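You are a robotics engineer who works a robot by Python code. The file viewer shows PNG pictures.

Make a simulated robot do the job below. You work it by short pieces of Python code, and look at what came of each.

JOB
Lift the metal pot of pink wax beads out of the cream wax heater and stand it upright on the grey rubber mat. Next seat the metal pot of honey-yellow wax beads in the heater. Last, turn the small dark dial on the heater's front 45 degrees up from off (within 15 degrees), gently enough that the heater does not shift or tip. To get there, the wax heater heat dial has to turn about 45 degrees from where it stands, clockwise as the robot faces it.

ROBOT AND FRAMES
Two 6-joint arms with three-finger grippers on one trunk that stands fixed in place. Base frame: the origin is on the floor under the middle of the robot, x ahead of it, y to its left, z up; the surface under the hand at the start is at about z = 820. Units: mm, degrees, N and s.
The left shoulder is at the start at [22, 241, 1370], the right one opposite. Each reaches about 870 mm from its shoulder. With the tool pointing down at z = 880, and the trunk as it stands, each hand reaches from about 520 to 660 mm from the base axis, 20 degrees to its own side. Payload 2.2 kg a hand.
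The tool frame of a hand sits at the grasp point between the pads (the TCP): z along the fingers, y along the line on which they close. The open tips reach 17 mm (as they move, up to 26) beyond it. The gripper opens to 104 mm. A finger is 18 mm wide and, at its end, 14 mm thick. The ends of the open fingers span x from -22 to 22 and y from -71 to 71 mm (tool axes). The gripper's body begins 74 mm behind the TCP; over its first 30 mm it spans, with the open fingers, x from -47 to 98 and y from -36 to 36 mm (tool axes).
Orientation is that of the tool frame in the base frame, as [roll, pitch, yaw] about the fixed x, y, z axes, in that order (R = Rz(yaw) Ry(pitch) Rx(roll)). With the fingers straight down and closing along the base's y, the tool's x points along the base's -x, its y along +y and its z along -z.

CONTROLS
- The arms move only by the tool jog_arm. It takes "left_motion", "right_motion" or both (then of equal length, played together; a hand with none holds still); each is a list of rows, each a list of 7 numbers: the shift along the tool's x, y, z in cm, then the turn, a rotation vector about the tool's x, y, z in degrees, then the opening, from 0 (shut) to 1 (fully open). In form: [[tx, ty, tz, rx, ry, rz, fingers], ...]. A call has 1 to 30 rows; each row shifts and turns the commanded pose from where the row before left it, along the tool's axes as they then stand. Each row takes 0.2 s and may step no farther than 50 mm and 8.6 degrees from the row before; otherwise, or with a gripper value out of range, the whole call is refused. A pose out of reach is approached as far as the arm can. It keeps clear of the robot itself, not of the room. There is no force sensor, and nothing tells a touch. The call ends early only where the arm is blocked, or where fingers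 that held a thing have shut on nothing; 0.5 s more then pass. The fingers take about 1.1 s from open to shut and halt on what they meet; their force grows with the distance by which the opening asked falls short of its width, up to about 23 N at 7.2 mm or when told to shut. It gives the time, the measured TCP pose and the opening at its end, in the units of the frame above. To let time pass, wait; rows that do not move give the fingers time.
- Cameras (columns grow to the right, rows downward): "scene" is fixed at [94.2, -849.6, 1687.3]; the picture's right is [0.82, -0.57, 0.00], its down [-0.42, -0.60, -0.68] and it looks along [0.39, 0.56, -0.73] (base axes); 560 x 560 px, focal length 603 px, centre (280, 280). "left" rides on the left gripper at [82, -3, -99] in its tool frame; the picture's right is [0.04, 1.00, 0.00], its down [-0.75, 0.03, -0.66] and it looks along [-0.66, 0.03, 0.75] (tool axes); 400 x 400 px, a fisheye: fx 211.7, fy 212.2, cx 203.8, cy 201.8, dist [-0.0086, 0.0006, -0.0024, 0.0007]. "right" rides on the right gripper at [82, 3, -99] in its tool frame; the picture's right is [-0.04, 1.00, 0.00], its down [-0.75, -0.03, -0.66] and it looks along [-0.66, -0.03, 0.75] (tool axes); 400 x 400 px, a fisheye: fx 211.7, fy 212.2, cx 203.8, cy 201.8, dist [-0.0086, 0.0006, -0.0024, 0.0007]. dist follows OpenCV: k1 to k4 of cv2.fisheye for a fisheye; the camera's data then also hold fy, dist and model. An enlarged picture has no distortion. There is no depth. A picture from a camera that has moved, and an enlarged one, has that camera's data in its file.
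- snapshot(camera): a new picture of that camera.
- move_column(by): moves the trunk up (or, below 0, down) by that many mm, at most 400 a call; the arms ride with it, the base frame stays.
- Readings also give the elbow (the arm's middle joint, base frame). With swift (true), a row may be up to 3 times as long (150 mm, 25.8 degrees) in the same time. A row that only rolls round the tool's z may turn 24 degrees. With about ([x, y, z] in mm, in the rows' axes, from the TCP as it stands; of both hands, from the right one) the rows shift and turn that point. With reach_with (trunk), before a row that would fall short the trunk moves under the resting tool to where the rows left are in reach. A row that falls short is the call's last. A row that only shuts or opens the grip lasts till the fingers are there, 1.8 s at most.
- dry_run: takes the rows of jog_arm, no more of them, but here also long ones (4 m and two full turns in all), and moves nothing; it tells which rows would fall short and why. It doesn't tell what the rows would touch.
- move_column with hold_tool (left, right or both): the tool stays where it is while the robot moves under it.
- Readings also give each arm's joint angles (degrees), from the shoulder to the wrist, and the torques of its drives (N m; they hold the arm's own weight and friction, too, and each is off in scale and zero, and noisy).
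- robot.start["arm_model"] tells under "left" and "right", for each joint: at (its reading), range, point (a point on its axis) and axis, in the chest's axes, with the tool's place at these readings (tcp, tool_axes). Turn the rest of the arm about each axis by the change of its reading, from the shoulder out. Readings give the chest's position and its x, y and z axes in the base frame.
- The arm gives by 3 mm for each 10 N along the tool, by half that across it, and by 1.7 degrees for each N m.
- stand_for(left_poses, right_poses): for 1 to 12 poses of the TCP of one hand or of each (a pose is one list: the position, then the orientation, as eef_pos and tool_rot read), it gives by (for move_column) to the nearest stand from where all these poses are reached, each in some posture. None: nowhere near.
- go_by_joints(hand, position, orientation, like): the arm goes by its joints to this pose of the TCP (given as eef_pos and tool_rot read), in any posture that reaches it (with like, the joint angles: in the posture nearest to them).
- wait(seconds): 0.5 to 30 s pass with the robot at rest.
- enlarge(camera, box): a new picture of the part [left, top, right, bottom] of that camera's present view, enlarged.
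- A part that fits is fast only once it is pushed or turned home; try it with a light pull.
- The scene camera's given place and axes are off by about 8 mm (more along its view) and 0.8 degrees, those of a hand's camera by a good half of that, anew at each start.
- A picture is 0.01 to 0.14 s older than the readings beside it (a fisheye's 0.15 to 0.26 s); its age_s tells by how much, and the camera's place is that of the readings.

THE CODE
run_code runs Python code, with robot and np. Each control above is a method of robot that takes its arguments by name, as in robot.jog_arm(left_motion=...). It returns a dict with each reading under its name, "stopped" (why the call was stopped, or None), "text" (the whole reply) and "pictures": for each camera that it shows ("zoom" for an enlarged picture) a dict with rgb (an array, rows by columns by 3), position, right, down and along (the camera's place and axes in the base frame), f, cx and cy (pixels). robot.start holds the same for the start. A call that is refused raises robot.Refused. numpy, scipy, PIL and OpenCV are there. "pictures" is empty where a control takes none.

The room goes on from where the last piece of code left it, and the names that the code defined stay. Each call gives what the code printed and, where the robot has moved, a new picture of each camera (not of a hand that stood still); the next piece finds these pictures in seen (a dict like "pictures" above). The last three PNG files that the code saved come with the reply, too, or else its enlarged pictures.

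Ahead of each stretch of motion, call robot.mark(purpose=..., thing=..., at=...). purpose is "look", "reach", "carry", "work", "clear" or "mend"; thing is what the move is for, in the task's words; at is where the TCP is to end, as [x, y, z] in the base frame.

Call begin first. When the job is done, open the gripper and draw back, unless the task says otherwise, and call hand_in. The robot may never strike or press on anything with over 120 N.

Request:
begin()

```text
The code runs in /workdir/runs/start0.
time_s: 0.0
left_eef_pos: [614.2, 241.5, 1076.1]
left_tool_rot: [-180.0, -0.1, -180.0]
left_opening: 104.1
left_joint angles: [53.1, 0.0, 0.0, 61.9, 0.0, -114.5, 0.0]
left_joint torques: [21.31, -1.94, 2.81, 7.93, -0.41, 0.13, -0.32]
left_elbow: [313.9, 240.5, 1188.5]
right_eef_pos: [376.4, -455.0, 1163.7]
right_tool_rot: [179.9, 0.1, 180.0]
right_opening: 103.8
right_joint angles: [-17.8, 118.4, 0.0, 113.8, 109.0, -62.1, 23.6]
right_joint torques: [9.26, 13.04, 1.5, -4.0, -0.15, 0.02, 0.05]
right_elbow: [101.5, -544.5, 1514.3]
trunk travel left (down, up): [-562.0, 180.0]
chest position: [2.0, -0.4, 1369.5]
chest axes: [[1.0, 0.0004, -0.0087], [-0.0004, 1.0, 0.0001], [0.0087, -0.0001, 1.0]]
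at 0 s; pictures: scene, right, left
```

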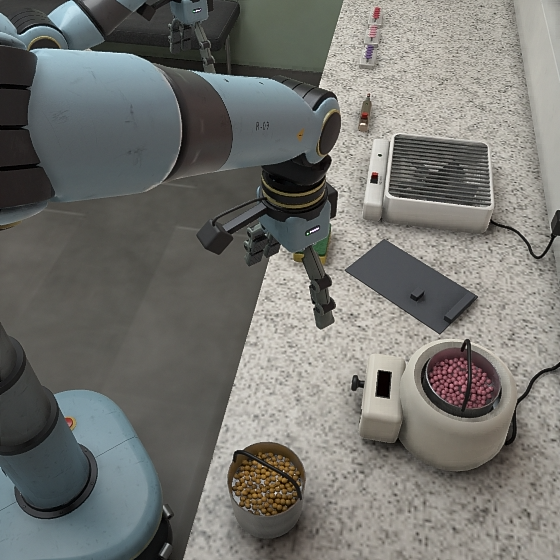

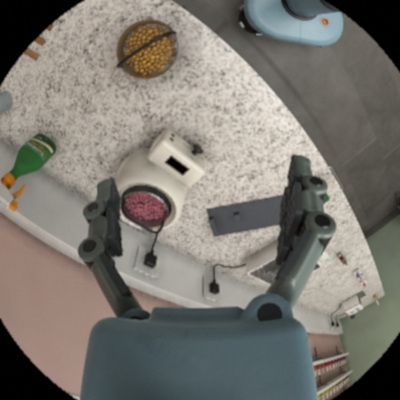

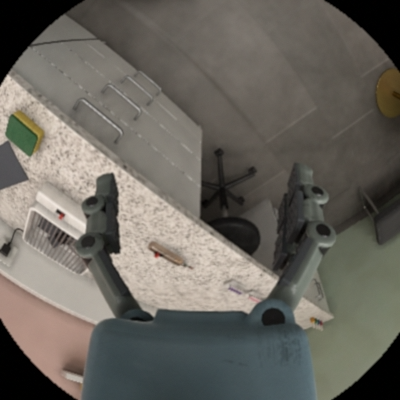

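```python
import json
from PIL import Image
S=robot.start
for k,v in S.items():
    if k not in('pictures',): print(k, v)
for c,p in S['pictures'].items():
    print(c,{k:v for k,v in p.items() if k!='rgb'})
Z={}
def zoom(cam,box,name):
    r=robot.enlarge(camera=cam,box=box)
    p=r['pictures']['zoom']; Z[name]=p
    Image.fromarray(p['rgb']).save(name+'.png')
    print(name,p['rgb'].shape,{k:v for k,v in p.items() if k!='rgb'})
    return p
zoom('scene',[340,310,530,500],'s_heater')
zoom('scene',[210,425,330,545],'s_yel')
zoom('scene',[335,210,490,365],'s_mat')
```

```text
stopped None
text time_s: 0.0
left_eef_pos: [614.2, 241.5, 1076.1]
left_tool_rot: [-180.0, -0.1, -180.0]
left_opening: 104.1
left_joint angles: [53.1, 0.0, 0.0, 61.9, 0.0, -114.5, 0.0]
left_joint torques: [21.31, -1.94, 2.81, 7.93, -0.41, 0.13, -0.32]
left_elbow: [313.9, 240.5, 1188.5]
right_eef_pos: [376.4, -455.0, 1163.7]
right_tool_rot: [179.9, 0.1, 180.0]
right_opening: 103.8
right_joint angles: [-17.8, 118.4, 0.0, 113.8, 109.0, -62.1, 23.6]
right_joint torques: [9.26, 13.04, 1.5, -4.0, -0.15, 0.02, 0.05]
right_elbow: [101.5, -544.5, 1514.3]
trunk travel left (down, up): [-562.0, 180.0]
chest position: [2.0, -0.4, 1369.5]
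chest axes: [[1.0, 0.0004, -0.0087], [-0.0004, 1.0, 0.0001], [0.0087, -0.0001, 1.0]]
time_s 0.0
left_eef_pos [614.2, 241.5, 1076.1]
left_tool_rot [-180.0, -0.1, -180.0]
left_opening 104.1
left_joint angles [53.1, 0.0, 0.0, 61.9, 0.0, -114.5, 0.0]
left_joint torques [21.31, -1.94, 2.81, 7.93, -0.41, 0.13, -0.32]
left_elbow [313.9, 240.5, 1188.5]
right_eef_pos [376.4, -455.0, 1163.7]
right_tool_rot [179.9, 0.1, 180.0]
right_opening 103.8
right_joint angles [-17.8, 118.4, 0.0, 113.8, 109.0, -62.1, 23.6]
right_joint torques [9.26, 13.04, 1.5, -4.0, -0.15, 0.02, 0.05]
right_elbow [101.5, -544.5, 1514.3]
trunk travel left (down, up) [-562.0, 180.0]
chest position [2.0, -0.4, 1369.5]
chest axes [[1.0, 0.0004, -0.0087], [-0.0004, 1.0, 0.0001], [0.0087, -0.0001, 1.0]]
arm_model {'left': {'at': [53.07, 0.0, 0.0, 61.89, 0.0, -114.48, 0.0], 'range': [[-66.0, 170.0], [-23.0, 147.0], [0.0, 0.0], [2.0, 144.0], [-164.0, 164.0], [-115.0, 115.0], [-172.0, 172.0]], 'point': [[19.4, 170.4, 0.2], [19.4, 241.4, 0.2], [101.8, 241.4, -61.6], [312.1, 241.3, -181.6], [416.9, 241.3, -166.3], [612.1, 241.4, -75.4], [612.6, 241.4, -130.4]], 'axis': [[0.0, -1.0, 0.0001], [0.6006, 0.0001, 0.7996], [0.0, 0.0, 0.0], [0.0, -1.0, 0.0001], [-0.9065, -0.0001, -0.4223], [0.0, -1.0, 0.0001], [-0.0088, 0.0001, 1.0]], 'slides': [False, False, False, False, False, False, False], 'tcp': [614.0, 241.3, -287.5], 'tool_axes': [[-1.0, 0.0, -0.0088], [0.0, 1.0, -0.0001], [0.0088, -0.0001, -1.0]]}, 'right': {'at': [-17.76, 118.39, 0.0, 113.76, 108.97, -62.06, 23.63], 'range': [[-66.0, 170.0], [-23.0, 147.0], [0.0, 0.0], [2.0, 144.0], [-164.0, 164.0], [-115.0, 115.0], [-172.0, 172.0]], 'point': [[19.4, -170.0, 0.3], [19.4, -241.0, 0.3], [34.4, -331.6, 46.9], [98.1, -542.9, 146.4], [196.3, -531.5, 108.6], [371.5, -455.2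, 9.2], [372.0, -455.2, -45.8]], 'axis': [[0.0, -1.0, 0.0001], [-0.9524, 0.0, 0.3047], [0.0, 0.0, 0.0], [0.2681, 0.4755, 0.8379], [0.8134, 0.3543, -0.4614], [0.4011, -0.916, 0.0035], [0.0088, 0.0, -1.0]], 'slides': [False, False, False, False, False, False, False], 'tcp': [373.4, -455.2, -203.0], 'tool_axes': [[-1.0, -0.0003, -0.0088], [-0.0003, 1.0, 0.0], [0.0088, 0.0, -1.0]]}}
scene {'position': array([  94.2, -849.6, 1687.3]), 'right': array([ 0.8186, -0.5744,  0.    ]), 'down': array([-0.422 , -0.6014, -0.6784]), 'along': array([ 0.3897,  0.5554, -0.7347]), 'f': 603.1, 'cx': 280.0, 'cy': 280.0, 'age_s': 0.035}
right {'position': array([ 293.2, -453.2, 1263.5]), 'right': array([3.930e-02, 9.992e-01, 6.000e-04]), 'down': array([ 0.7532, -0.0301,  0.6571]), 'along': array([ 0.6566, -0.0254, -0.7537]), 'f': 211.7, 'cx': 203.8, 'cy': 201.8, 'fy': 212.2, 'dist': array([-0.0086,  0.0006, -0.0024,  0.0007]), 'model': 'fisheye', 'age_s': 0.233}
left {'position': array([ 532.1,  237.9, 1176.5]), 'right': array([-4.050e-02,  9.992e-01, -3.000e-04]), 'down': array([0.7539, 0.0307, 0.6563]), 'along': array([ 0.6557,  0.0263, -0.7545]), 'f': 211.7, 'cx': 203.8, 'cy': 201.8, 'fy': 212.2, 'dist': array([-0.0086,  0.0006, -0.0024,  0.0007]), 'model': 'fisheye', 'age_s': 0.238}
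s_heater (560, 560, 3) {'position': array([  94.2, -849.6, 1687.3]), 'right': array([ 0.8186, -0.5744,  0.    ]), 'down': array([-0.422 , -0.6014, -0.6784]), 'along': array([ 0.3897,  0.5554, -0.7347]), 'f': 1777.5, 'cx': -176.8, 'cy': -88.4, 'age_s': 0.035}
s_yel (560, 560, 3) {'position': array([  94.2, -849.6, 1687.3]), 'right': array([ 0.8186, -0.5744,  0.    ]), 'down': array([-0.422 , -0.6014, -0.6784]), 'along': array([ 0.3897,  0.5554, -0.7347]), 'f': 2814.3, 'cx': 326.7, 'cy': -676.7, 'age_s': 0.035}
s_mat (560, 560, 3) {'position': array([  94.2, -849.6, 1687.3]), 'right': array([ 0.8186, -0.5744,  0.    ]), 'down': array([-0.422 , -0.6014, -0.6784]), 'along': array([ 0.3897,  0.5554, -0.7347]), 'f': 2178.8, 'cx': -198.7, 'cy': 252.9, 'age_s': 0.035}
at 0 s; pictures: s_heater.png, s_yel.png, s_mat.png
```

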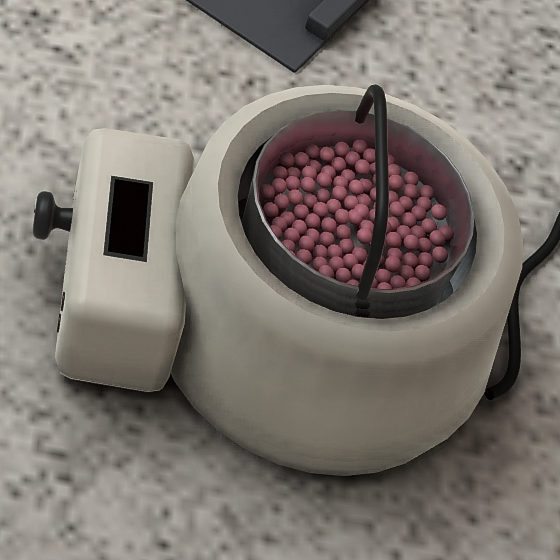

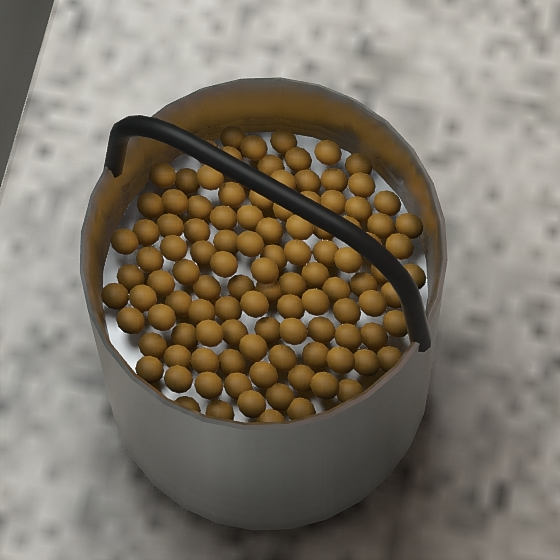

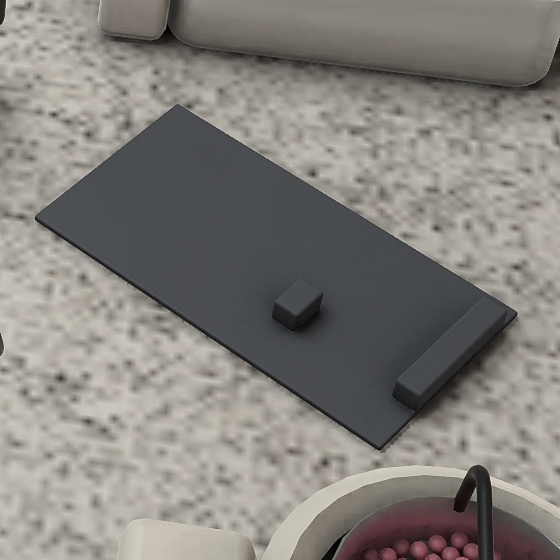

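```python
zoom('right',[105,120,215,240],'r_heater')
zoom('right',[108,10,188,90],'r_yel')
zoom('right',[195,170,295,260],'r_mat')
```

```text
r_heater (400, 400, 3) {'position': array([ 293.2, -453.2, 1263.5]), 'right': array([3.930e-02, 9.992e-01, 6.000e-04]), 'down': array([ 0.7532, -0.0301,  0.6571]), 'along': array([ 0.6566, -0.0254, -0.7537]), 'f': 625.3, 'cx': 349.7, 'cy': 276.5, 'age_s': 0.233}
r_yel (400, 400, 3) {'position': array([ 293.2, -453.2, 1263.5]), 'right': array([3.930e-02, 9.992e-01, 6.000e-04]), 'down': array([ 0.7532, -0.0301,  0.6571]), 'along': array([ 0.6566, -0.0254, -0.7537]), 'f': 457.1, 'cx': 385.7, 'cy': 667.1, 'age_s': 0.233}
r_mat (400, 400, 3) {'position': array([ 293.2, -453.2, 1263.5]), 'right': array([3.930e-02, 9.992e-01, 6.000e-04]), 'down': array([ 0.7532, -0.0301,  0.6571]), 'along': array([ 0.6566, -0.0254, -0.7537]), 'f': 774.6, 'cx': 32.7, 'cy': 145.4, 'age_s': 0.233}
at 0 s; pictures: r_heater.png, r_yel.png, r_mat.png
```

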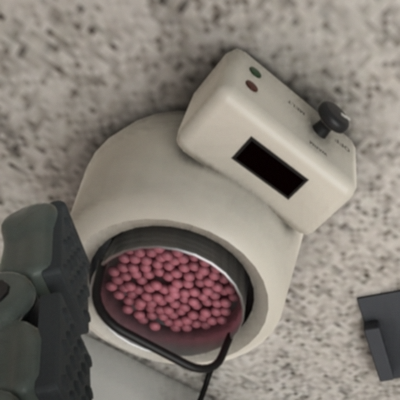

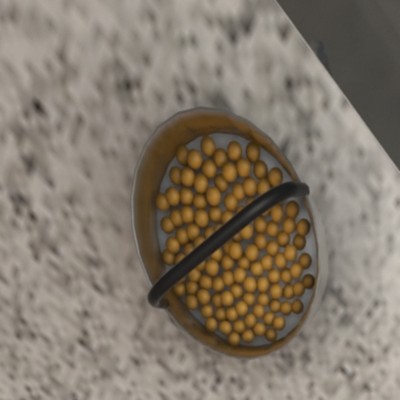

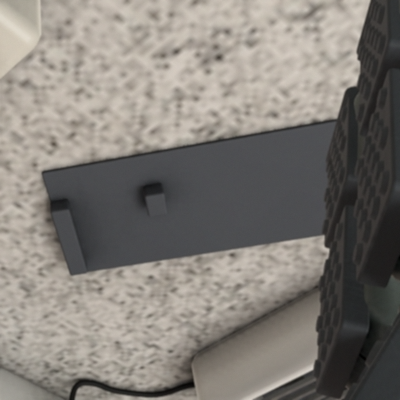

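```python
import cv2
from scipy.spatial.transform import Rotation as Rot
from scipy.optimize import least_squares
np.set_printoptions(precision=1,suppress=True)
def axes(p):
    return np.array([p['right'],p['down'],p['along']],float)
def ray(p,u,v):
    if p.get('model')=='fisheye':
        K=np.array([[p['f'],0,p['cx']],[0,p['fy'],p['cy']],[0,0,1]])
        x,y=cv2.fisheye.undistortPoints(np.array([[[u,v]]],float),K,np.array(p['dist'],float))[0,0]
    else:
        x,y=(u-p['cx'])/p['f'],(v-p['cy'])/p['f']
    d=axes(p).T@np.array([x,y,1.]); return np.array(p['position'],float),d/np.linalg.norm(d)
def proj(p,X):
    X=np.atleast_2d(np.array(X,float)); c=(X-p['position'])@axes(p).T
    if p.get('model')=='fisheye':
        r=np.hypot(c[:,0],c[:,1]); th=np.arctan2(r,c[:,2]); k=p['dist']
        td=th*(1+k[0]*th**2+k[1]*th**4+k[2]*th**6+k[3]*th**8)
        return np.c_[p['cx']+p['f']*td*c[:,0]/r,p['cy']+p['fy']*td*c[:,1]/r]
    return np.c_[p['cx']+p['f']*c[:,0]/c[:,2],p['cy']+p['f']*c[:,1]/c[:,2]]
def onz(p,u,v,z):
    o,d=ray(p,u,v); return o+d*(z-o[2])/d[2]
def tri(*obs):
    A=np.zeros((3,3));b=np.zeros(3);rs=[]
    for p,u,v in obs:
        o,d=ray(p,u,v);M=np.eye(3)-np.outer(d,d);A+=M;b+=M@o;rs.append((o,M))
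    X=np.linalg.solve(A,b); return X,[round(float(np.linalg.norm(M@(X-o))),1) for o,M in rs]
sh,sy,sm,rh,ry,rm=[Z[k] for k in('s_heater','s_yel','s_mat','r_heater','r_yel','r_mat')]
print('mat c1',tri((sm,381,447),(rm,43,172)))
print('mat c2',tri((sm,517,314),(rm,72,275)))
print('mat blk',tri((sm,298,297),(rm,155,204)))
for uv in [(381,447),(517,314),(178,104),(35,217)]: print(onz(sm,*uv,822))
print('dial',tri((sh,43,215),(rh,334,116)))
print('disp',tri((sh,112,176),(rh,308,179)),tri((sh,153,180),(rh,288,199)),tri((sh,145,260),(rh,231,158)),tri((sh,104,256),(rh,250,137)))
print('pink handle feet',tri((sh,362,308),(rh,99,266)),tri((sh,360,120),(rh,230,335)))
print('yel handle feet',tri((sy,113,173),(ry,305,189)),tri((sy,422,347),(ry,163,303)))
zoom('scene',[340,350,410,420],'s_dial')
zoom('right',[170,128,215,173],'r_dial')
zoom('scene',[415,330,510,425],'s_pink')
```

```text
mat c1 (array([ 728.5, -461. ,  799.8]), [1.6, 1.6])
mat c2 (array([ 853.2, -439. ,  803.5]), [0.5, 0.5])
mat blk (array([ 755.9, -369.1,  812.9]), [1.5, 1.5])
[ 714.4 -469.8  822. ]
[ 836.7 -448.   822. ]
[ 798.3 -224.6  822. ]
[ 673.6 -247.2  822. ]
dial (array([ 505.5, -472.6,  845.9]), [2.7, 2.7])
disp (array([ 534.2, -491.8,  883.2]), [2.3, 2.3]) (array([ 549.3, -507.5,  885.3]), [2.4, 2.4]) (array([ 511.6, -542.8,  888. ]), [1.7, 1.7]) (array([ 497.1, -527.9,  886. ]), [1.5, 1.5])
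pink handle feet (array([ 561.8, -637.6,  931.4]), [3.2, 3.2]) (array([ 641.6, -559.4,  928.4]), [0.1, 0.1])
yel handle feet (array([ 260.3, -497.6,  897.7]), [2.4, 2.4]) (array([ 305.3, -593.8,  897. ]), [1.4, 1.4])
s_dial (560, 560, 3) {'position': array([  94.2, -849.6, 1687.3]), 'right': array([ 0.8, -0.6,  0. ]), 'down': array([-0.4, -0.6, -0.7]), 'along': array([ 0.4,  0.6, -0.7]), 'f': 4824.5, 'cx': -480.0, 'cy': -560.0, 'age_s': 0.035}
r_dial (400, 400, 3) {'position': array([ 293.2, -453.2, 1263.5]), 'right': array([0., 1., 0.]), 'down': array([ 0.8, -0. ,  0.7]), 'along': array([ 0.7, -0. , -0.8]), 'f': 1492.2, 'cx': 283.9, 'cy': 575.4, 'age_s': 0.233}
s_pink (560, 560, 3) {'position': array([  94.2, -849.6, 1687.3]), 'right': array([ 0.8, -0.6,  0. ]), 'down': array([-0.4, -0.6, -0.7]), 'along': array([ 0.4,  0.6, -0.7]), 'f': 3554.9, 'cx': -795.8, 'cy': -294.7, 'age_s': 0.035}
at 0 s; pictures: s_dial.png, r_dial.png, s_pink.png
```

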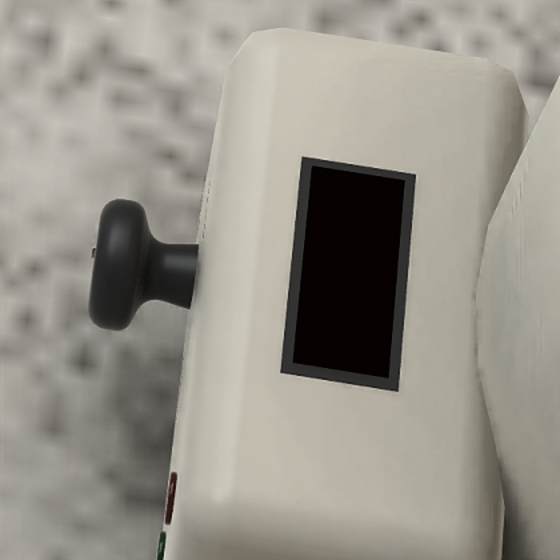

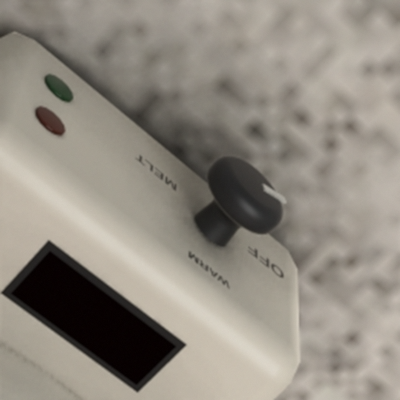

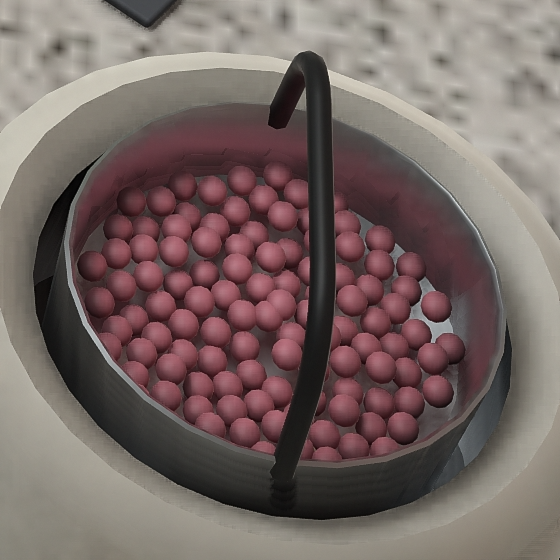

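```python
def warp(p,x0,x1,y0,y1,z,s=1.0):
    xs=np.arange(x1,x0,-s); ys=np.arange(y1,y0,-s)
    XX,YY=np.meshgrid(xs,ys,indexing='ij')
    uv=proj(p,np.c_[XX.ravel(),YY.ravel(),np.full(XX.size,z)]).reshape(*XX.shape,2).astype(np.float32)
    return cv2.remap(p['rgb'],uv[...,0]-0.5,uv[...,1]-0.5,cv2.INTER_CUBIC)
P0=S['pictures']
a=warp(P0['scene'],100,950,-850,0,812,1.5);b=warp(P0['right'],100,950,-850,0,812,1.5)
Image.fromarray(np.hstack([a,b])).save('w.png')
for nm,ps in dict(pink=[[602,-598,975,180,0,-135]],pink2=[[602,-598,975,180,0,45]],mat=[[745,-290,945,180,0,-150]],yel=[[283,-546,945,180,0,115]],all=[[602,-598,975,180,0,-135],[602,-598,1100,180,0,-135],[745,-290,945,180,0,-135],[283,-546,945,180,0,115]]).items():
    try: print(nm,robot.stand_for(right_poses=ps)['text'])
    except Exception as e: print(nm,e)
zoom('scene',[190,180,350,340],'s_grip')
```

```text
pink by: None
pink2 by: None
mat by: None
yel by: 100.0
all by: None
s_grip (560, 560, 3) {'position': array([  94.2, -849.6, 1687.3]), 'right': array([ 0.8, -0.6,  0. ]), 'down': array([-0.4, -0.6, -0.7]), 'along': array([ 0.4,  0.6, -0.7]), 'f': 2110.7, 'cx': 315.0, 'cy': 350.0, 'age_s': 0.035}
at 0 s; pictures: scene, w.png, s_grip.png
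```

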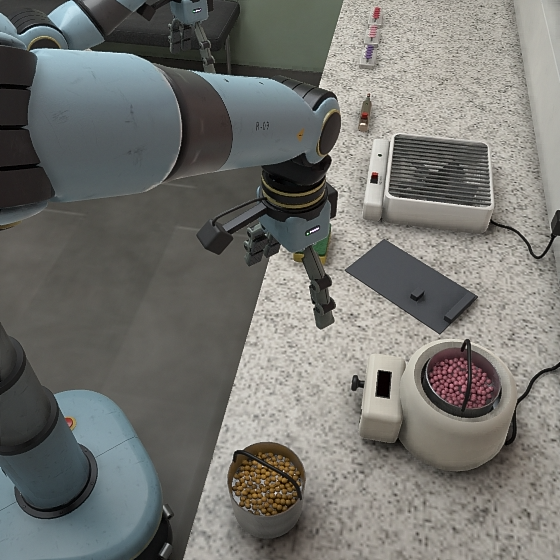

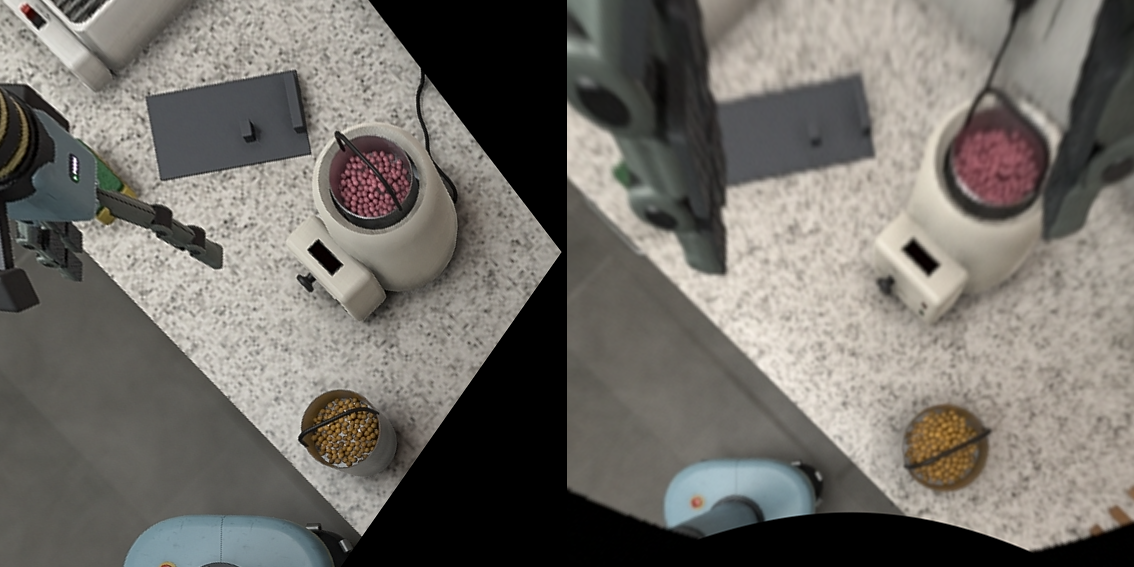

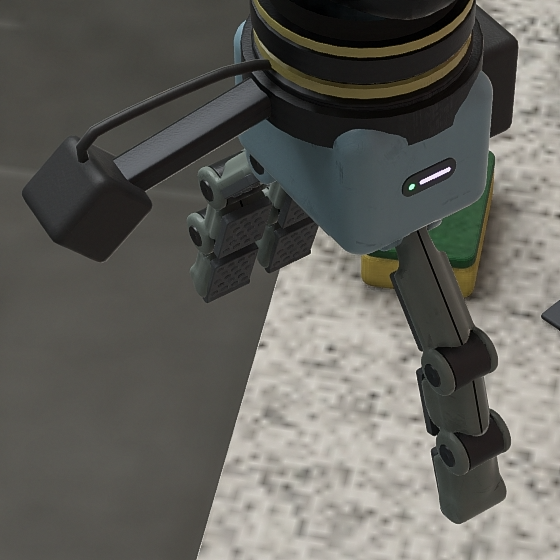

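```python
np.set_printoptions(precision=2,suppress=True,linewidth=160)
AM=S['arm_model']['right']
def fk(q,chest=(2.0,-0.4,1369.5),cax=S['chest axes'],all=False):
    R=np.eye(3);t=np.zeros(3);pts=[]
    for i in range(7):
        a=np.array(AM['axis'][i]);p=np.array(AM['point'][i]);pts.append(R@p+t)
        if i==2: continue
        Ri=Rot.from_rotvec(a/np.linalg.norm(a)*np.radians(q[i]-AM['at'][i])).as_matrix()
        t=R@(p-Ri@p)+t;R=R@Ri
    C=np.array(cax).T
    P=C@(R@np.array(AM['tcp'])+t)+chest; RR=C@R@np.array(AM['tool_axes']).T
    return (P,RR,[C@p+chest for p in pts]) if all else (P,RR)
def Rm(rpy): return Rot.from_euler('xyz',rpy,degrees=True).as_matrix()
def rpy(R): return Rot.from_matrix(R).as_euler('xyz',degrees=True)
idx=[0,1,3,4,5,6]; rng=np.array(AM['range'])[idx]
def ik(P,R,q0,chest=(2.0,-0.4,1369.5),cax=S['chest axes']):
    def f(x):
        q=np.zeros(7);q[idx]=x;p,r=fk(q,np.array(chest),cax)
        return np.r_[p-P,200*Rot.from_matrix(r@R.T).as_rotvec()]
    s=least_squares(f,np.clip(np.array(q0)[idx],rng[:,0]+.01,rng[:,1]-.01),bounds=(rng[:,0],rng[:,1]))
    q=np.zeros(7);q[idx]=s.x;return q,np.linalg.norm(s.fun)
print(fk(S['right_joint angles']))
def Rgrip(az,tilt):
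    # y_tool (two-finger side) along azimuth az; tool leans toward that azimuth by tilt
    f=np.array([np.cos(np.radians(az)),np.sin(np.radians(az)),0]);t=np.radians(tilt);up=np.array([0,0,1.])
    z=f*np.sin(t)-up*np.cos(t);y=f*np.cos(t)+up*np.sin(t);return np.c_[np.cross(y,z),y,z]
# texture matches on the counter
def plane_matches(pa,pb,pts,z,half=36,srch=30,s=1.5,thr=0.55):
    out=[]
    for (x,y) in pts:
        ok=True
        for p in (pa,pb):
            uv=proj(p,[[x+i*half,y+j*half,z] for i in(-1,1) for j in(-1,1)]);H,W=p['rgb'].shape[:2]
            if uv.min()<2 or uv.max()>W-2: ok=False
        if not ok: continue
        g=lambda im:(lambda a:cv2.GaussianBlur(a,(0,0),1.2)-cv2.GaussianBlur(a,(0,0),5))(cv2.cvtColor(im,cv2.COLOR_RGB2GRAY).astype(np.float32))
        wa=warp(pa,x-half,x+half,y-half,y+half,z,s)
        if np.percentile(cv2.GaussianBlur(wa.mean(2),(0,0),3),1)<110: continue
        A=g(wa);B=g(warp(pb,x-half-srch,x+half+srch,y-half-srch,y+half+srch,z,s))
        c=cv2.matchTemplate(B,A,cv2.TM_CCOEFF_NORMED);i,j=np.unravel_index(c.argmax(),c.shape)
        if c.max()<thr or i in(0,c.shape[0]-1) or j in(0,c.shape[1]-1): continue
        di=0.5*(c[i-1,j]-c[i+1,j])/(c[i-1,j]-2*c[i,j]+c[i+1,j]);dj=0.5*(c[i,j-1]-c[i,j+1])/(c[i,j-1]-2*c[i,j]+c[i,j+1])
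        dx=srch-(i+di)*s;dy=srch-(j+dj)*s
        out.append((proj(pa,[x,y,z])[0],proj(pb,[x+dx,y+dy,z])[0],c.max(),(x,y,dx,dy)))
    return out
grid=[(x,y) for x in range(150,1100,45) for y in range(-900,400,45)]
M0=plane_matches(P0['scene'],P0['right'],grid,812)
for m in M0: print(np.array(m[3]),round(m[2],2),tri((P0['scene'],*m[0]),(P0['right'],*m[1])))
ML=plane_matches(P0['scene'],P0['left'],grid,812)
print('left')
for m in ML: print(np.array(m[3]),round(m[2],2),tri((P0['scene'],*m[0]),(P0['left'],*m[1])))
```

```text
(array([ 373.34, -455.19, 1162.92]), array([[-1., -0., -0.],
       [-0.,  1.,  0.],
       [ 0.,  0., -1.]]))
[ 375.   -630.     -3.13   -1.41] 0.9 (array([ 372.61, -630.55,  815.28]), [1.3, 1.3])
[ 375.   -405.     -7.13   -0.28] 0.92 (array([ 369.93, -407.04,  818.11]), [3.3, 3.3])
[ 420.   -630.     -2.84   -0.59] 0.89 (array([ 418.02, -630.28,  813.73]), [1.3, 1.3])
[ 420.   -585.     -3.95   -0.44] 0.9 (array([ 417.41, -585.36,  813.86]), [1.8, 1.8])
[ 420.   -540.     -4.57   -0.12] 0.91 (array([ 417.2 , -540.32,  813.57]), [2.2, 2.2])
[ 420.   -495.     -5.48    0.23] 0.88 (array([ 416.81, -495.23,  813.32]), [2.6, 2.6])
[ 420.   -450.     -6.51    0.17] 0.91 (array([ 416.06, -450.52,  814.05]), [3.1, 3.1])
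[ 420.   -405.     -7.3     0.42] 0.9 (array([ 415.56, -405.63,  814.36]), [3.5, 3.5])
[ 420.   -360.     -7.78    0.47] 0.9 (array([ 414.97, -361.18,  815.48]), [3.7, 3.7])
[ 465.   -675.     -2.01   -0.38] 0.89 (array([ 463.6 , -675.14,  813.02]), [0.9, 0.9])
[ 465.   -450.     -6.52    0.76] 0.86 (array([ 462.11, -449.59,  811.03]), [3.1, 3.1])
[ 465.   -405.     -7.36    0.91] 0.89 (array([ 461.86, -404.29,  810.58]), [3.5, 3.5])
[ 465.   -360.     -7.96    1.04] 0.89 (array([ 461.7 , -358.95,  810.2 ]), [3.8, 3.8])
[ 465.   -315.     -8.85    1.06] 0.91 (array([ 461.11, -313.94,  810.57]), [4.3, 4.3])
[ 510.   -405.     -7.36    1.55] 0.88 (array([ 508.89, -402.78,  806.54]), [3.4, 3.4])
[ 510.   -360.     -8.16    1.65] 0.87 (array([ 509.31, -356.62,  804.77]), [3.8, 3.8])
[ 510.   -315.     -8.99    1.55] 0.91 (array([ 509.64, -310.36,  803.15]), [4.2, 4.2])
[ 510.   -270.     -9.68    1.66] 0.83 (array([ 510.67, -263.01,  800.18]), [4.5, 4.5])
[ 555.   -405.     -7.22    2.3 ] 0.84 (array([ 556.47, -401.25,  802.77]), [3.0, 3.0])
[ 600.   -405.     -7.38    2.96] 0.84 (array([ 603.94, -400.01,  799.85]), [2.7, 2.7])
[ 645.   -405.     -6.89    3.57] 0.84 (array([ 651.25, -399.15,  798.25]), [2.1, 2.1])
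[ 645.   -360.     -8.05    3.38] 0.85 (array([ 652.98, -351.93,  794.92]), [2.5, 2.5])
[ 645.   -315.     -9.37    3.26] 0.6 (array([ 655.86, -303.33,  789.8 ]), [2.8, 2.8])
[ 825.   -540.     -4.35    5.5 ] 0.69 (array([ 833.51, -536.36,  801.43]), [0.3, 0.3])
[ 870.   -540.     -3.43    5.81] 0.63 (array([ 879.37, -536.15,  801.76]), [0.2, 0.2])
[ 870.   -495.     -4.24    6.57] 0.64 (array([ 881.63, -489.56,  799.27]), [0.3, 0.3])
[ 870.   -315.     -8.57    6.66] 0.6 (array([ 890.2 , -301.02,  789.21]), [0.0, 0.0])
[ 915.   -495.     -5.13    7.41] 0.58 (array([ 928.79, -488.87,  797.81]), [0.4, 0.4])
[ 915.   -450.     -6.28    7.53] 0.6 (array([ 930.61, -442.26,  795.73]), [0.3, 0.3])
[ 915.   -405.     -7.16    7.23] 0.57 (array([ 931.91, -395.72,  794.21]), [0.2, 0.2])
[ 915.   -360.     -7.61    7.3 ] 0.57 (array([ 933.94, -348.54,  792.22]), [0.3, 0.3])
[ 960.   -450.     -6.42    8.21] 0.59 (array([ 977.36, -441.73,  795.2 ]), [0.6, 0.6])
[ 960.   -405.     -7.79    8.04] 0.56 (array([ 979.2 , -394.92,  793.13]), [0.4, 0.4])
left
[ 780.   -180.    -16.01   -5.35] 0.79 (array([ 768.89, -185.43,  816.01]), [6.3, 6.3])
[ 870.   -315.    -13.62   -3.99] 0.68 (array([ 860.21, -319.06,  815.39]), [5.1, 5.1])
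at 0 s; pictures: none, as the robot has not moved
```

```python
def corr(p,e):
    # e: 3 translation (camera axes, mm), 3 rotation (camera axes, deg)
    A=axes(p); U,_,Vt=np.linalg.svd(A); A=U@Vt
    q=dict(p); q['position']=np.array(p['position'])+A.T@e[:3]
    B=(A.T@Rot.from_rotvec(np.radians(e[3:6])).as_matrix()).T
    q['right'],q['down'],q['along']=B; return q
MLR=plane_matches(P0['scene'],P0['left'],[(x,y) for x in range(600,1300,30) for y in range(-400,700,30)],812,thr=0.5)
print(len(MLR))
def res(x):
    s=corr(P0['scene'],x[:6]);r=corr(P0['right'],x[6:12]);l=corr(P0['left'],x[12:18]);h=x[18]
    o=[x[:3]/6,x[3:6]/.6,x[6:9]/3,x[9:12]/.35,x[12:15]/3,x[15:18]/.35,[(h-820)/8]]
    for m in M0: o.append((proj(r,onz(s,*m[0],h))[0]-m[1])/.3)
    for m in MLR: o.append((proj(l,onz(s,*m[0],h))[0]-m[1])/.3)
    return np.concatenate(o)
sol=least_squares(res,np.r_[np.zeros(18),812],loss='soft_l1');X=sol.x
sd=np.sqrt(np.diag(np.linalg.inv(sol.jac.T@sol.jac)))
print(X,sd,np.median(abs(sol.fun[19:]))*.3)
ES,ER,H=X[:6],X[6:12],X[18]
C={k:corr(p,ES if k[0]=='s' else ER) for k,p in Z.items()}
sh,sy,sm,rh,ry,rm=[C[k] for k in('s_heater','s_yel','s_mat','r_heater','r_yel','r_mat')]
print('mat c1',tri((sm,381,447),(rm,43,172)))
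print('mat c2',tri((sm,517,314),(rm,72,275)))
print('mat blk',tri((sm,298,297),(rm,155,204)))
for uv in [(381,447),(517,314),(178,104),(35,217)]: print(onz(sm,*uv,H+3))
print('dial',tri((sh,43,215),(rh,334,116)))
sd_,rd=C['s_dial'],C['r_dial']
for a,b in [((302,157),(185,345)),((416,174),(137,392)),((398,391),(2,293)),((280,373),(49,240))]: print('disp',tri((sd_,*a),(rd,*b)))
pf1,pf2=tri((sh,362,303),(rh,99,266)),tri((sh,360,120),(rh,230,335));print('pink handle feet',pf1,pf2)
yf1,yf2=tri((sy,113,173),(ry,305,189)),tri((sy,422,347),(ry,163,303));print('yel handle feet',yf1,yf2)
def onplane(p,u,v,P,n):
    o,d=ray(p,u,v);return o+d*((P-o)@n)/(d@n)
n=np.cross(yf2[0]-yf1[0],[0,0,1]);
for uv in [(113,165),(118,132),(135,124),(170,137),(220,160),(270,187),(320,216),(370,247),(398,275),(415,315)]: print(onplane(sy,*uv,yf1[0],n))
n=np.cross(pf2[0]-pf1[0],[0,0,1]);print()
for uv in [(98,280),(98,305),(110,323),(135,339),(160,352),(190,365),(208,368),(220,358)]: print(onplane(rh,*uv,pf1[0],n))
```

```text
49
[  2.3   -1.93   4.04  -0.21  -0.76  -0.51  -1.06  -0.57  -1.65   0.12   0.14   0.21   0.5    0.05   0.68  -0.04  -0.3    0.04 820.31] [3.63 3.39 5.36 0.12 0.15 0.16 2.7  2.26 2.54 0.1  0.19 0.2  2.9  2.49 2.65 0.12 0.18 0.17 3.  ] 0.04768363484417648
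mat c1 (array([ 705.37, -460.64,  820.25]), [0.3, 0.3])
mat c2 (array([ 822.06, -439.57,  826.75]), [0.7, 0.7])
mat blk (array([ 726.09, -374.14,  838.74]), [0.3, 0.3])
[ 703.61 -461.8   823.31]
[ 824.11 -438.53  823.31]
[ 782.54 -217.6   823.31]
[ 659.69 -241.49  823.31]
dial (array([ 494.68, -471.54,  857.75]), [0.2, 0.2])
disp (array([ 521.87, -490.29,  896.26]), [0.1, 0.1])
disp (array([ 537.57, -505.8 ,  896.15]), [0.0, 0.0])
disp (array([ 503.08, -540.29,  895.38]), [0.2, 0.2])
disp (array([ 487.32, -524.76,  895.26]), [0.2, 0.2])
pink handle feet (array([ 551.19, -631.5 ,  941.96]), [2.7, 2.7]) (array([ 626.21, -555.69,  940.18]), [0.4, 0.4])
yel handle feet (array([ 256.13, -496.06,  898.02]), [0.3, 0.3]) (array([ 301.38, -591.59,  900.2 ]), [0.1, 0.1])
[ 256.5  -496.84  904.21]
[ 257.99 -499.99  928.78]
[ 260.82 -505.96  940.41]
[ 265.99 -516.87  944.7 ]
[ 273.16 -532.01  947.89]
[ 280.17 -546.8   948.49]
[ 287.06 -561.35  947.83]
[ 293.87 -575.73  945.93]
[ 297.7  -583.81  938.19]
[ 300.18 -589.05  918.61]

[ 554.57 -628.08  956.39]
[ 558.99 -623.62  975.65]
[ 566.8  -615.73  984.33]
[ 579.72 -602.67  986.55]
[ 592.67 -589.59  986.58]
[ 608.6  -573.49  984.58]
[ 618.06 -563.93  979.47]
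[ 623.32 -558.62  965.86]
at 0 s; pictures: none, as the robot has not moved
```

```python
def circ(c,r,n=72):
    a=np.linspace(0,2*np.pi,n);return np.c_[c[0]+r*np.cos(a),c[1]+r*np.sin(a),np.full(n,c[2])]
def draw(p,curves,name=None,sc=1):
    im=cv2.resize(p['rgb'],None,fx=sc,fy=sc,interpolation=cv2.INTER_CUBIC)
    cols=[(255,0,0),(0,255,0),(0,160,255),(255,255,0),(255,0,255),(0,255,255)]
    for k,cv in enumerate(curves):
        for u,v in proj(p,cv)*sc-0.5:
            if abs(u)<5000 and abs(v)<5000: cv2.circle(im,(int(round(u)),int(round(v))),1,cols[k%6],-1)
    if name: Image.fromarray(im).save(name+'.png')
    return im
def fitcirc(obs,x0,fixz=None):
    def f(x):
        z=x[2] if fixz is None else fixz
        return [np.linalg.norm(onz(p,u,v,z)[:2]-x[:2])-x[3] for p,uvs in obs for u,v in uvs]+[0.001*(x[2]-z)]
    s=least_squares(f,x0);return s.x,np.round(s.fun,1)
sp=C['s_pink']
print('pink rim',fitcirc([(sp,[(66,240),(82,180),(140,128),(220,102),(350,128),(440,185),(495,265),(505,330),(480,400),(420,447),(340,467),(230,445),(130,378),(80,305)]),(rh,[(130,249),(165,248),(200,257),(230,278),(245,310)])],[588,-593,940,54]))
print('yel rim',fitcirc([(sy,[(81,250),(95,190),(160,108),(270,77),(370,108),(430,180),(447,255),(435,320),(360,402),(265,430),(170,403),(100,330)]),(ry,[(195,107),(160,122),(135,170),(131,215),(141,265),(190,335),(250,358),(300,330),(325,270),(322,220),(270,140),(230,113)])],[279,-544,900,54]))
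print('heater well edge',fitcirc([(sp,[(34,280),(45,222),(75,178),(50,345),(110,425),(200,487),(320,519),(420,503),(485,450),(512,370)]),(rh,[(105,241),(150,226),(200,233),(235,258),(253,295)])],[588,-593,930,60]))
for by in (0,-100,-150,-200):
  ch=(2.0,-0.4,1369.5+by);print('by',by)
  for nm,P,az,t in [('pink',[588.7,-593.6,987],-45,22),('pinkup',[588.7,-593.6,1090],-45,22),('matup',[733,-290,1060],-10,22),('mat',[733,-290,951],-10,22),('yel',[279,-544,948],25,15),('yelup',[279,-544,1090],25,15),('heatup',[588.7,-593.6,1090],-20,15),('heat',[588.7,-593.6,987],-20,15)]:
    q,e=ik(np.array(P),Rgrip(az,t),S['right_joint angles'],ch);print(nm,q,round(e,1),fk(q,np.array(ch),all=True)[2][3])
```

```text
pink rim (array([ 589.56, -591.95,  945.35,   52.56]), array([ 0.5,  0.8, -0.1,  0.5, -1.1, -0.5,  0. ,  0.1,  0.3,  0.2,  0.7, -0.2, -0.8, -0.3,  0.3, -0.8, -0.3,  0. ,  0.6,  0. ]))
yel rim (array([ 279.32, -542.72,  904.9 ,   53.28]), array([-0.8, -1. , -0. , -0.2, -0.1, -0.4,  0.1,  0.8,  0.1,  0.1, -1.1, -1.2,  0.4,  1.1,  0.5,  0.5,  0.7, -0.8, -1.1, -1.2,  2. ,  3. , -1. , -0.5,  0. ]))
heater well edge (array([ 589.53, -592.47,  931.2 ,   58.3 ]), array([ 0.5,  0.4,  0. , -0.3, -1.6, -1.3,  0.1,  1. ,  0.3, -0.6,  0.6,  0.3,  1.4, -0.4, -0.5,  0. ]))
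by 0
pink [-66.   141.69   0.    73.83 121.97 -15.75 149.  ] 52.8 [ 280.61 -454.05 1449.14]
pinkup [-63.72 145.06   0.    62.36 143.81 -31.87 128.27] 0.0 [ 288.07 -437.86 1464.6 ]
matup [-58.68 147.     0.    86.15  77.14  20.85 170.63] 187.7 [ 284.26 -428.24 1490.98]
mat [-66.   147.     0.    85.72  89.79  21.93 157.03] 214.3 [ 297.58 -428.23 1456.54]
yel [-42.    90.01   0.    98.71  90.03 -40.24  70.65] 41.1 [  44.07 -584.54 1349.02]
yelup [-13.56  90.     0.   100.19  93.72 -80.42  73.32] 90.8 [  51.17 -584.54 1362.18]
heatup [-66.   143.18   0.    55.01 164.   -39.83  84.82] 4.0 [ 285.59 -446.97 1451.32]
heat [-66.   139.49   0.    70.62 154.44 -18.7   92.19] 57.6 [ 272.93 -464.24 1445.8 ]
by -100
pink [-64.16 145.12   0.    62.2  144.05 -31.61 128.19] 0.0 [ 288.97 -437.57 1362.67]
pinkup [-51.21 144.26   0.    64.52 140.05 -41.98 128.02] 0.0 [ 258.97 -441.8  1418.37]
matup [-47.96 147.     0.    91.61  75.23  15.83 172.  ] 176.7 [ 257.1  -428.25 1437.73]
mat [-59.65 147.     0.    85.79  78.37  21.27 169.34] 189.2 [ 286.28 -428.24 1386.52]
yel [-21.96  90.01   0.    99.64  92.76 -69.86  72.15] 81.6 [  49.77 -584.54 1257.96]
yelup [   6.77   90.01    0.    101.1    96.7  -101.21   76.17] 95.4 [  51.91 -584.54 1272.92]
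heatup [-55.03 142.79   0.    54.59 158.8  -50.78  86.96] 0.0 [ 264.05 -448.89 1399.24]
heat [-66.   143.05   0.    55.51 164.   -39.14  84.78] 4.9 [ 285.16 -447.61 1351.13]
by -150
pink [-57.35 144.38   0.    64.2  141.09 -36.36 128.83] 0.0 [ 273.89 -441.2  1342.34]
pinkup [-46.53 144.78   0.    63.14 140.59 -47.68 126.24] 0.0 [ 247.36 -439.27 1388.48]
matup [-42.8  147.     0.    93.89  75.12  13.66 172.  ] 175.7 [ 241.03 -428.25 1408.22]
mat [-54.24 147.     0.    88.41  75.56  18.75 172.  ] 181.7 [ 274.08 -428.24 1360.95]
yel [-11.96  90.01   0.   100.29  93.92 -82.29  73.55] 92.0 [  51.37 -584.54 1213.03]
yelup [  17.11   90.01    0.    101.14   98.52 -109.49   77.51] 88.5 [  50.82 -584.54 1228.3 ]
heatup [-50.78 143.4    0.    52.66 157.58 -56.63  87.3 ] 0.0 [ 255.49 -445.93 1368.26]
heat [-60.95 142.8    0.    54.55 161.94 -45.41  85.39] 0.0 [ 276.16 -448.81 1323.58]
by -200
pink [-51.52 144.25   0.    64.55 140.06 -41.65 128.1 ] 0.0 [ 259.75 -441.86 1317.04]
pinkup [-43.06 145.86   0.    60.05 142.2  -53.74 123.72] 0.0 [ 239.27 -433.92 1354.53]
matup [-37.86 147.     0.    95.76  75.12  11.83 172.  ] 177.8 [ 223.95 -428.26 1376.45]
mat [-48.91 147.     0.    91.15  75.26  16.26 172.  ] 177.1 [ 259.85 -428.25 1333.81]
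yel [ -1.85  90.01   0.   100.83  95.32 -93.17  74.99] 96.4 [  52.06 -584.54 1168.35]
yelup [  26.22   91.03    0.    100.85  101.11 -115.     78.52] 75.3 [  46.41 -584.48 1188.36]
heatup [-48.   144.58   0.    48.59 157.77 -63.24  86.67] 0.0 [ 251.11 -440.23 1332.18]
heat [-55.33 142.77   0.    54.65 158.93 -50.45  86.91] 0.0 [ 264.66 -448.97 1297.94]
at 0 s; pictures: none, as the robot has not moved
```

```python
def allik(P,R,by=0,n=None):
    ch=np.array((2.0,-0.4,1369.5+by));out=[]
    for q0 in ([50,30,0,50,a,b,c] for a in(-120,-40,40,120) for b in(-70,70) for c in(-100,100)):
        q,e=ik(np.array(P,float),R,q0,ch)
        if e<0.5 and not any(abs(q-o).max()<2 for o in out): out.append(q)
    return [(q,fk(q,ch,all=True)[2][3]) for q in out]
import time;t0=time.time()
for by in (0,):
  for nm,P,az,t in [('pink',[589.5,-592,987],-45,30),('pinkup',[589.5,-592,1090],-45,30),('matup',[733,-290,1060],-10,30),('mat',[733,-290,951],-10,30),
     ('pink',[589.5,-592,987],135,-30),('pinkup',[589.5,-592,1090],135,-30),('matup',[733,-290,1060],170,-30),('mat',[733,-290,951],170,-30),
     ('yel',[279,-544,948],25,0),('yel',[279,-544,948],25,15),('yel',[279,-544,948],25,-20),('yelup',[279,-544,1000],25,0)]:
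    print(nm,az,t)
    for q,e in allik(P,Rgrip(az,t),by): print('   ',q,e)
print(time.time()-t0)
for ps in ([[589.5,-592,987,*rpy(Rgrip(-45,22))],[589.5,-592,1090,*rpy(Rgrip(-45,22))],[733,-290,951,*rpy(Rgrip(-10,22))]],[[733,-290,951,*rpy(Rgrip(-10,30))]],[[733,-290,951,*rpy(Rgrip(-10,35))]],[[733,-290,951,*rpy(Rgrip(-10,40))]],[[733,-290,951,*rpy(Rgrip(-5,15))]]):
    print(robot.stand_for(right_poses=[[float(v) for v in p] for p in ps])['text'])
```

```text
pink -45 30
    [ 34.93  31.92   0.    61.4   11.01 -73.33 121.18] [ 211.48 -422.69 1146.61]
pinkup -45 30
    [ 39.88  35.49   0.    71.02  13.35 -87.59 120.2 ] [ 222.48 -440.46 1172.97]
matup -10 30
    [ 53.96   3.1    0.    51.68  -2.24 -75.47  98.02] [ 315.03 -259.74 1190.18]
mat -10 30
    [ 54.1    2.77   0.    31.71  -2.99 -55.66  99.27] [ 315.54 -257.82 1190.82]
pink 135 -30
    [ 34.93  31.92   0.    61.4   11.01 -73.33 -58.82] [ 211.46 -422.71 1146.61]
pinkup 135 -30
    [ 39.87  35.49   0.    71.02  13.35 -87.59 -59.8 ] [ 222.46 -440.48 1172.97]
matup 170 -30
    [ 53.96   3.1    0.    51.69  -2.23 -75.47 -81.98] [ 315.03 -259.76 1190.17]
mat 170 -30
    [ 54.1    2.78   0.    31.71  -2.98 -55.67 -80.73] [ 315.53 -257.83 1190.81]
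yel 25 0
yel 25 15
yel 25 -20
    [  -6.65   56.46    0.     98.53   49.58 -106.62   71.34] [  28.28 -527.39 1177.65]
    [  -6.64   56.45    0.     98.51 -130.44  106.63 -108.69] [  28.31 -527.35 1177.6 ]
yelup 25 0
4.161522388458252
by: -200.0
by: -300.0
by: -400.0
by: -400.0
by: -300.0
at 0 s; pictures: scene
```

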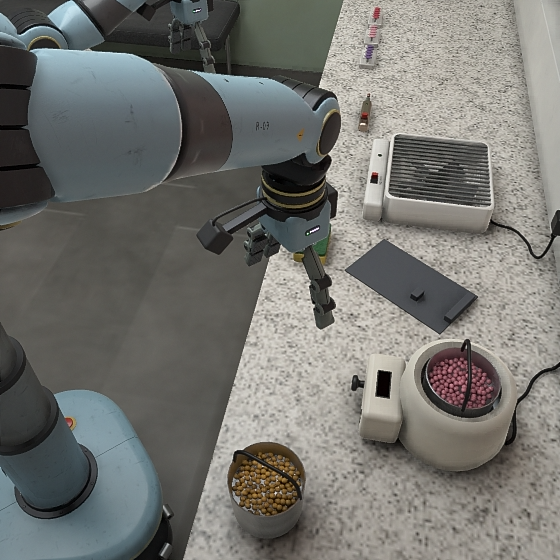

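```python
def Rlean(yaz,laz,tilt):
    # fingers down with y_tool along azimuth yaz, then leaned by tilt toward azimuth laz
    f=np.array([np.cos(np.radians(laz)),np.sin(np.radians(laz)),0])
    return Rot.from_rotvec(np.cross([0,0,-1.],f)*np.radians(tilt)).as_matrix()@Rgrip(yaz,0)
AX=np.array([np.cos(np.radians(-45)),np.sin(np.radians(-45)),0]);KN=np.array([494.7,-471.5,857.7])
def dialpose(roll,down=25,d=18):
    R=Rot.from_rotvec(AX*np.radians(roll)).as_matrix()@Rlean(225,-45,90-down);return KN-R[:,2]*d,R
L=[('yel',[279,-543,948],Rlean(205,-65,30)),('yelup',[285,-543,1060],Rlean(205,-65,30)),('mid',[430,-570,1090],Rlean(215,-55,30)),
('heatup',[589.5,-592,1090],Rlean(205,-65,30)),('heat',[589.5,-592,987],Rlean(205,-65,30)),('heatup',[589.5,-592,1090],Rlean(225,-45,30)),('heat',[589.5,-592,987],Rlean(225,-45,30)),
('dial-32',*dialpose(-32)),('dial13',*dialpose(13)),('start',S['right_eef_pos'],Rm(S['right_tool_rot']))]
for nm,P,R in L:
    print(nm)
    for q,e in allik(P,R): print('   ',q,e)
    for q,e in allik(P,R@np.diag([-1,-1,1])): print('   flipped',q,e)
```

```text
yel
    [-43.4   83.32   0.   120.85  27.22 -67.24 -61.89] [  15.88 -582.21 1319.69]
    [ -43.35   83.26    0.    120.84 -152.78   67.27  118.03] [  15.65 -582.17 1319.41]
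   flipped [ -43.34   83.22    0.    120.84 -152.79   67.3   -62.  ] [  15.52 -582.14 1319.25]
   flipped [-43.38  83.29   0.   120.85  27.21 -67.26 118.08] [  15.74 -582.19 1319.53]
   flipped [-52.08  96.71   0.   120.85  28.02 -60.57 132.23] [  71.94 -582.18 1369.78]
yelup
mid
    [   4.43   63.7     0.    108.84   37.66  -91.76 -111.25] [  62.48 -548.98 1219.96]
    [   4.44   63.69    0.    108.83 -142.35   91.77   68.72] [  62.52 -548.95 1219.9 ]
    [ -34.31  116.32    0.    108.83 -117.71   49.43  104.37] [ 133.4  -548.97 1477.13]
    [-34.3  116.31   0.   108.84  62.28 -49.44 -75.62] [ 133.35 -549.   1477.1 ]
   flipped [   4.44   63.69    0.    108.83 -142.36   91.77 -111.28] [  62.51 -548.95 1219.9 ]
   flipped [  4.43  63.7    0.   108.85  37.66 -91.76  68.75] [  62.47 -548.98 1219.96]
   flipped [-34.3  116.3    0.   108.84  62.27 -49.44 104.39] [ 133.35 -549.   1477.09]
heatup
    [  45.16   30.3     0.     64.98   -0.33  -92.28 -133.32] [ 251.58 -414.36 1180.3 ]
   flipped [ 45.15  30.3    0.    64.98  -0.33 -92.28  46.68] [ 251.56 -414.35 1180.28]
heat
    [  40.76   27.47    0.     54.48   -2.02  -77.99 -129.76] [ 241.65 -399.55 1156.98]
   flipped [ 40.75  27.47   0.    54.48  -2.02 -78.    50.24] [ 241.63 -399.54 1156.96]
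heatup
    [  39.88   35.49    0.     71.01   13.35  -87.58 -149.8 ] [ 222.48 -440.47 1172.98]
   flipped [ 39.87  35.49   0.    71.02  13.35 -87.59  30.2 ] [ 222.46 -440.47 1172.96]
heat
    [  34.93   31.92    0.     61.4    11.01  -73.33 -148.82] [ 211.49 -422.7  1146.62]
   flipped [ 34.93  31.92   0.    61.4   11.01 -73.33  31.18] [ 211.46 -422.7  1146.6 ]
dial-32
    [   5.05    5.78    0.     74.12  -66.26  -55.63 -125.13] [  79.04 -275.89 1031.69]
    [  5.05   5.79   0.    74.12 113.75  55.63  54.85] [  79.06 -275.91 1031.69]
   flipped [  5.04   5.78   0.    74.12 -66.27 -55.63  54.87] [  79.03 -275.89 1031.68]
   flipped [   5.05    5.79    0.     74.12  113.74   55.63 -125.14] [  79.05 -275.91 1031.69]
dial13
    [ -4.19  14.12   0.    84.74 -48.8  -38.73 -91.1 ] [  24.78 -325.02 1035.41]
    [ -4.19  14.12   0.    84.74 131.22  38.73  88.88] [  24.8  -325.05 1035.42]
   flipped [ -4.19  14.11   0.    84.73 -48.8  -38.72  88.91] [  24.78 -325.   1035.41]
   flipped [ -4.19  14.12   0.    84.73 131.21  38.73 -91.11] [  24.8  -325.03 1035.41]
start
at 0 s; pictures: none, as the robot has not moved
```

```python
PINK=np.array([589.3,-592.5,988.]);RP=Rlean(135,-45,30)
pre=PINK-RP[:,2]*100
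qa=np.array(S['right_joint angles']);qb=allik(pre,RP)[0][0];print(pre,qb)
for s in np.linspace(0,1,11):
    P,R=fk(qa+(qb-qa)*s);print(P,R[:,2],R[:,1])
print('wall foot',onz(corr(P0['scene'],ES),545,230,820),onz(corr(P0['scene'],ES),520,70,820))
q=qb
for nm,P,R in [('yel',[279,-543,948],Rlean(205,-85,30)),('yel+50',[279,-543,1000],Rlean(205,-85,30)),('yelpre',np.array([279,-543,948])-Rlean(205,-85,30)[:,2]*80,Rlean(205,-85,30)),('yelup',[300,-543,1060],Rlean(205,-85,30)),('mid',[430,-570,1090],Rlean(215,-75,30)),
('heatup',[589.5,-592,1090],Rlean(225,-65,30)),('heat',[589.5,-592,987],Rlean(225,-65,30))]:
    print(nm)
    for q,e in allik(P,R): print('   ',q,e)
```

```text
[ 553.94 -557.14 1074.6 ] [ 29.99  36.8    0.    84.82  15.82 -91.84 -53.1 ]
[ 373.34 -455.19 1162.92] [-0.  0. -1.] [-0.  1.  0.]
[ 393.89 -491.26 1167.09] [ 0.11 -0.03 -0.99] [-0.11  0.99 -0.05]
[ 411.72 -525.5  1167.66] [ 0.21 -0.08 -0.98] [-0.2   0.97 -0.12]
[ 427.46 -556.33 1164.1 ] [ 0.29 -0.12 -0.95] [-0.26  0.94 -0.2 ]
[ 442.02 -582.09 1156.2 ] [ 0.35 -0.17 -0.92] [-0.31  0.91 -0.28]
[ 456.47 -601.13 1144.3 ] [ 0.39 -0.21 -0.9 ] [-0.35  0.87 -0.36]
[ 471.86 -612.   1129.35] [ 0.4  -0.26 -0.88] [-0.38  0.82 -0.42]
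[ 489.08 -613.53 1112.82] [ 0.41 -0.29 -0.87] [-0.42  0.78 -0.46]
[ 508.59 -604.98 1096.7 ] [ 0.4  -0.32 -0.86] [-0.48  0.73 -0.49]
[ 530.41 -586.08 1083.21] [ 0.38 -0.34 -0.86] [-0.54  0.68 -0.5 ]
[ 553.94 -557.14 1074.6 ] [ 0.35 -0.35 -0.87] [-0.61  0.61 -0.5 ]
wall foot [1081.31 -385.5   820.  ] [1562.5    96.85  820.  ]
yel
    [-24.7   60.79   0.   117.38  25.14 -90.55 -88.52] [ -22.11 -540.88 1205.03]
    [ -24.69   60.77    0.    117.37 -154.87   90.55   91.46] [ -22.1  -540.85 1204.97]
    [-61.9  119.21   0.   117.38  43.46 -54.49 -37.65] [ 184.09 -540.86 1420.26]
yel+50
yelpre
    [-24.68  72.75   0.   129.87  36.07 -97.91 -76.47] [   5.9  -569.1  1264.51]
    [ -24.66   72.72    0.    129.86 -143.95   97.93  103.49] [   5.85 -569.04 1264.32]
    [ -43.49  107.28    0.    129.86 -131.65   72.92  130.42] [ 114.28 -569.03 1421.8 ]
    [-43.47 107.25   0.   129.87  48.35 -72.95 -49.59] [ 114.12 -569.1  1421.68]
yelup
mid
    [  14.96   50.28    0.    104.36   22.4  -108.57 -124.61] [ 105.92 -505.27 1164.84]
    [  14.96   50.28    0.    104.34 -157.62  108.57   55.36] [ 105.96 -505.25 1164.83]
heatup
    [  45.16   30.3     0.     64.97   -0.33  -92.28 -153.32] [ 251.58 -414.36 1180.3 ]
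heat
    [  40.76   27.47    0.     54.47   -2.02  -77.99 -149.76] [ 241.66 -399.55 1156.99]
at 0 s; pictures: none, as the robot has not moved
```

```python
fl=lambda a:[float(v) for v in a]
robot.mark(purpose='reach',thing='metal pot of pink wax beads',at=fl(PINK))
r=robot.go_by_joints(hand='right',position=fl(pre),orientation=fl(rpy(RP)),like=fl(qb));print(r['text']);LAST=r
def snap(tag):
    for c in('right','scene'): Z[c[0]+'_'+tag]=robot.snapshot(camera=c)['pictures'][c]
snap('pre1')
print(proj(corr(Z['r_pre1'],ER),[PINK]))
```

```text
time_s: 3.4
left_eef_pos: [614.4, 241.5, 1076.3]
left_tool_rot: [-180.0, -0.1, -180.0]
left_opening: 104.1
left_joint angles: [53.1, 0.0, 0.0, 61.8, 0.0, -114.5, 0.0]
left_joint torques: [21.05, -1.33, 3.24, 7.37, -0.27, 0.23, -0.33]
left_elbow: [313.9, 240.5, 1188.5]
right_eef_pos: [555.1, -556.3, 1073.5]
right_tool_rot: [-150.0, -0.1, -135.1]
right_opening: 103.8
right_joint angles: [29.9, 36.8, 0.0, 85.0, 15.8, -91.9, -53.0]
right_joint torques: [14.17, 11.34, 1.49, 6.42, -0.6, 0.7, 0.07]
right_elbow: [185.4, -445.5, 1147.5]
trunk travel left (down, up): [-562.0, 180.0]
chest position: [2.0, -0.3, 1369.3]
chest axes: [[1.0, 0.0001, -0.0088], [-0.0001, 1.0, 0.0001], [0.0088, -0.0001, 1.0]]
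[[205.18 133.59]]
at 3 s; pictures: scene, right
```

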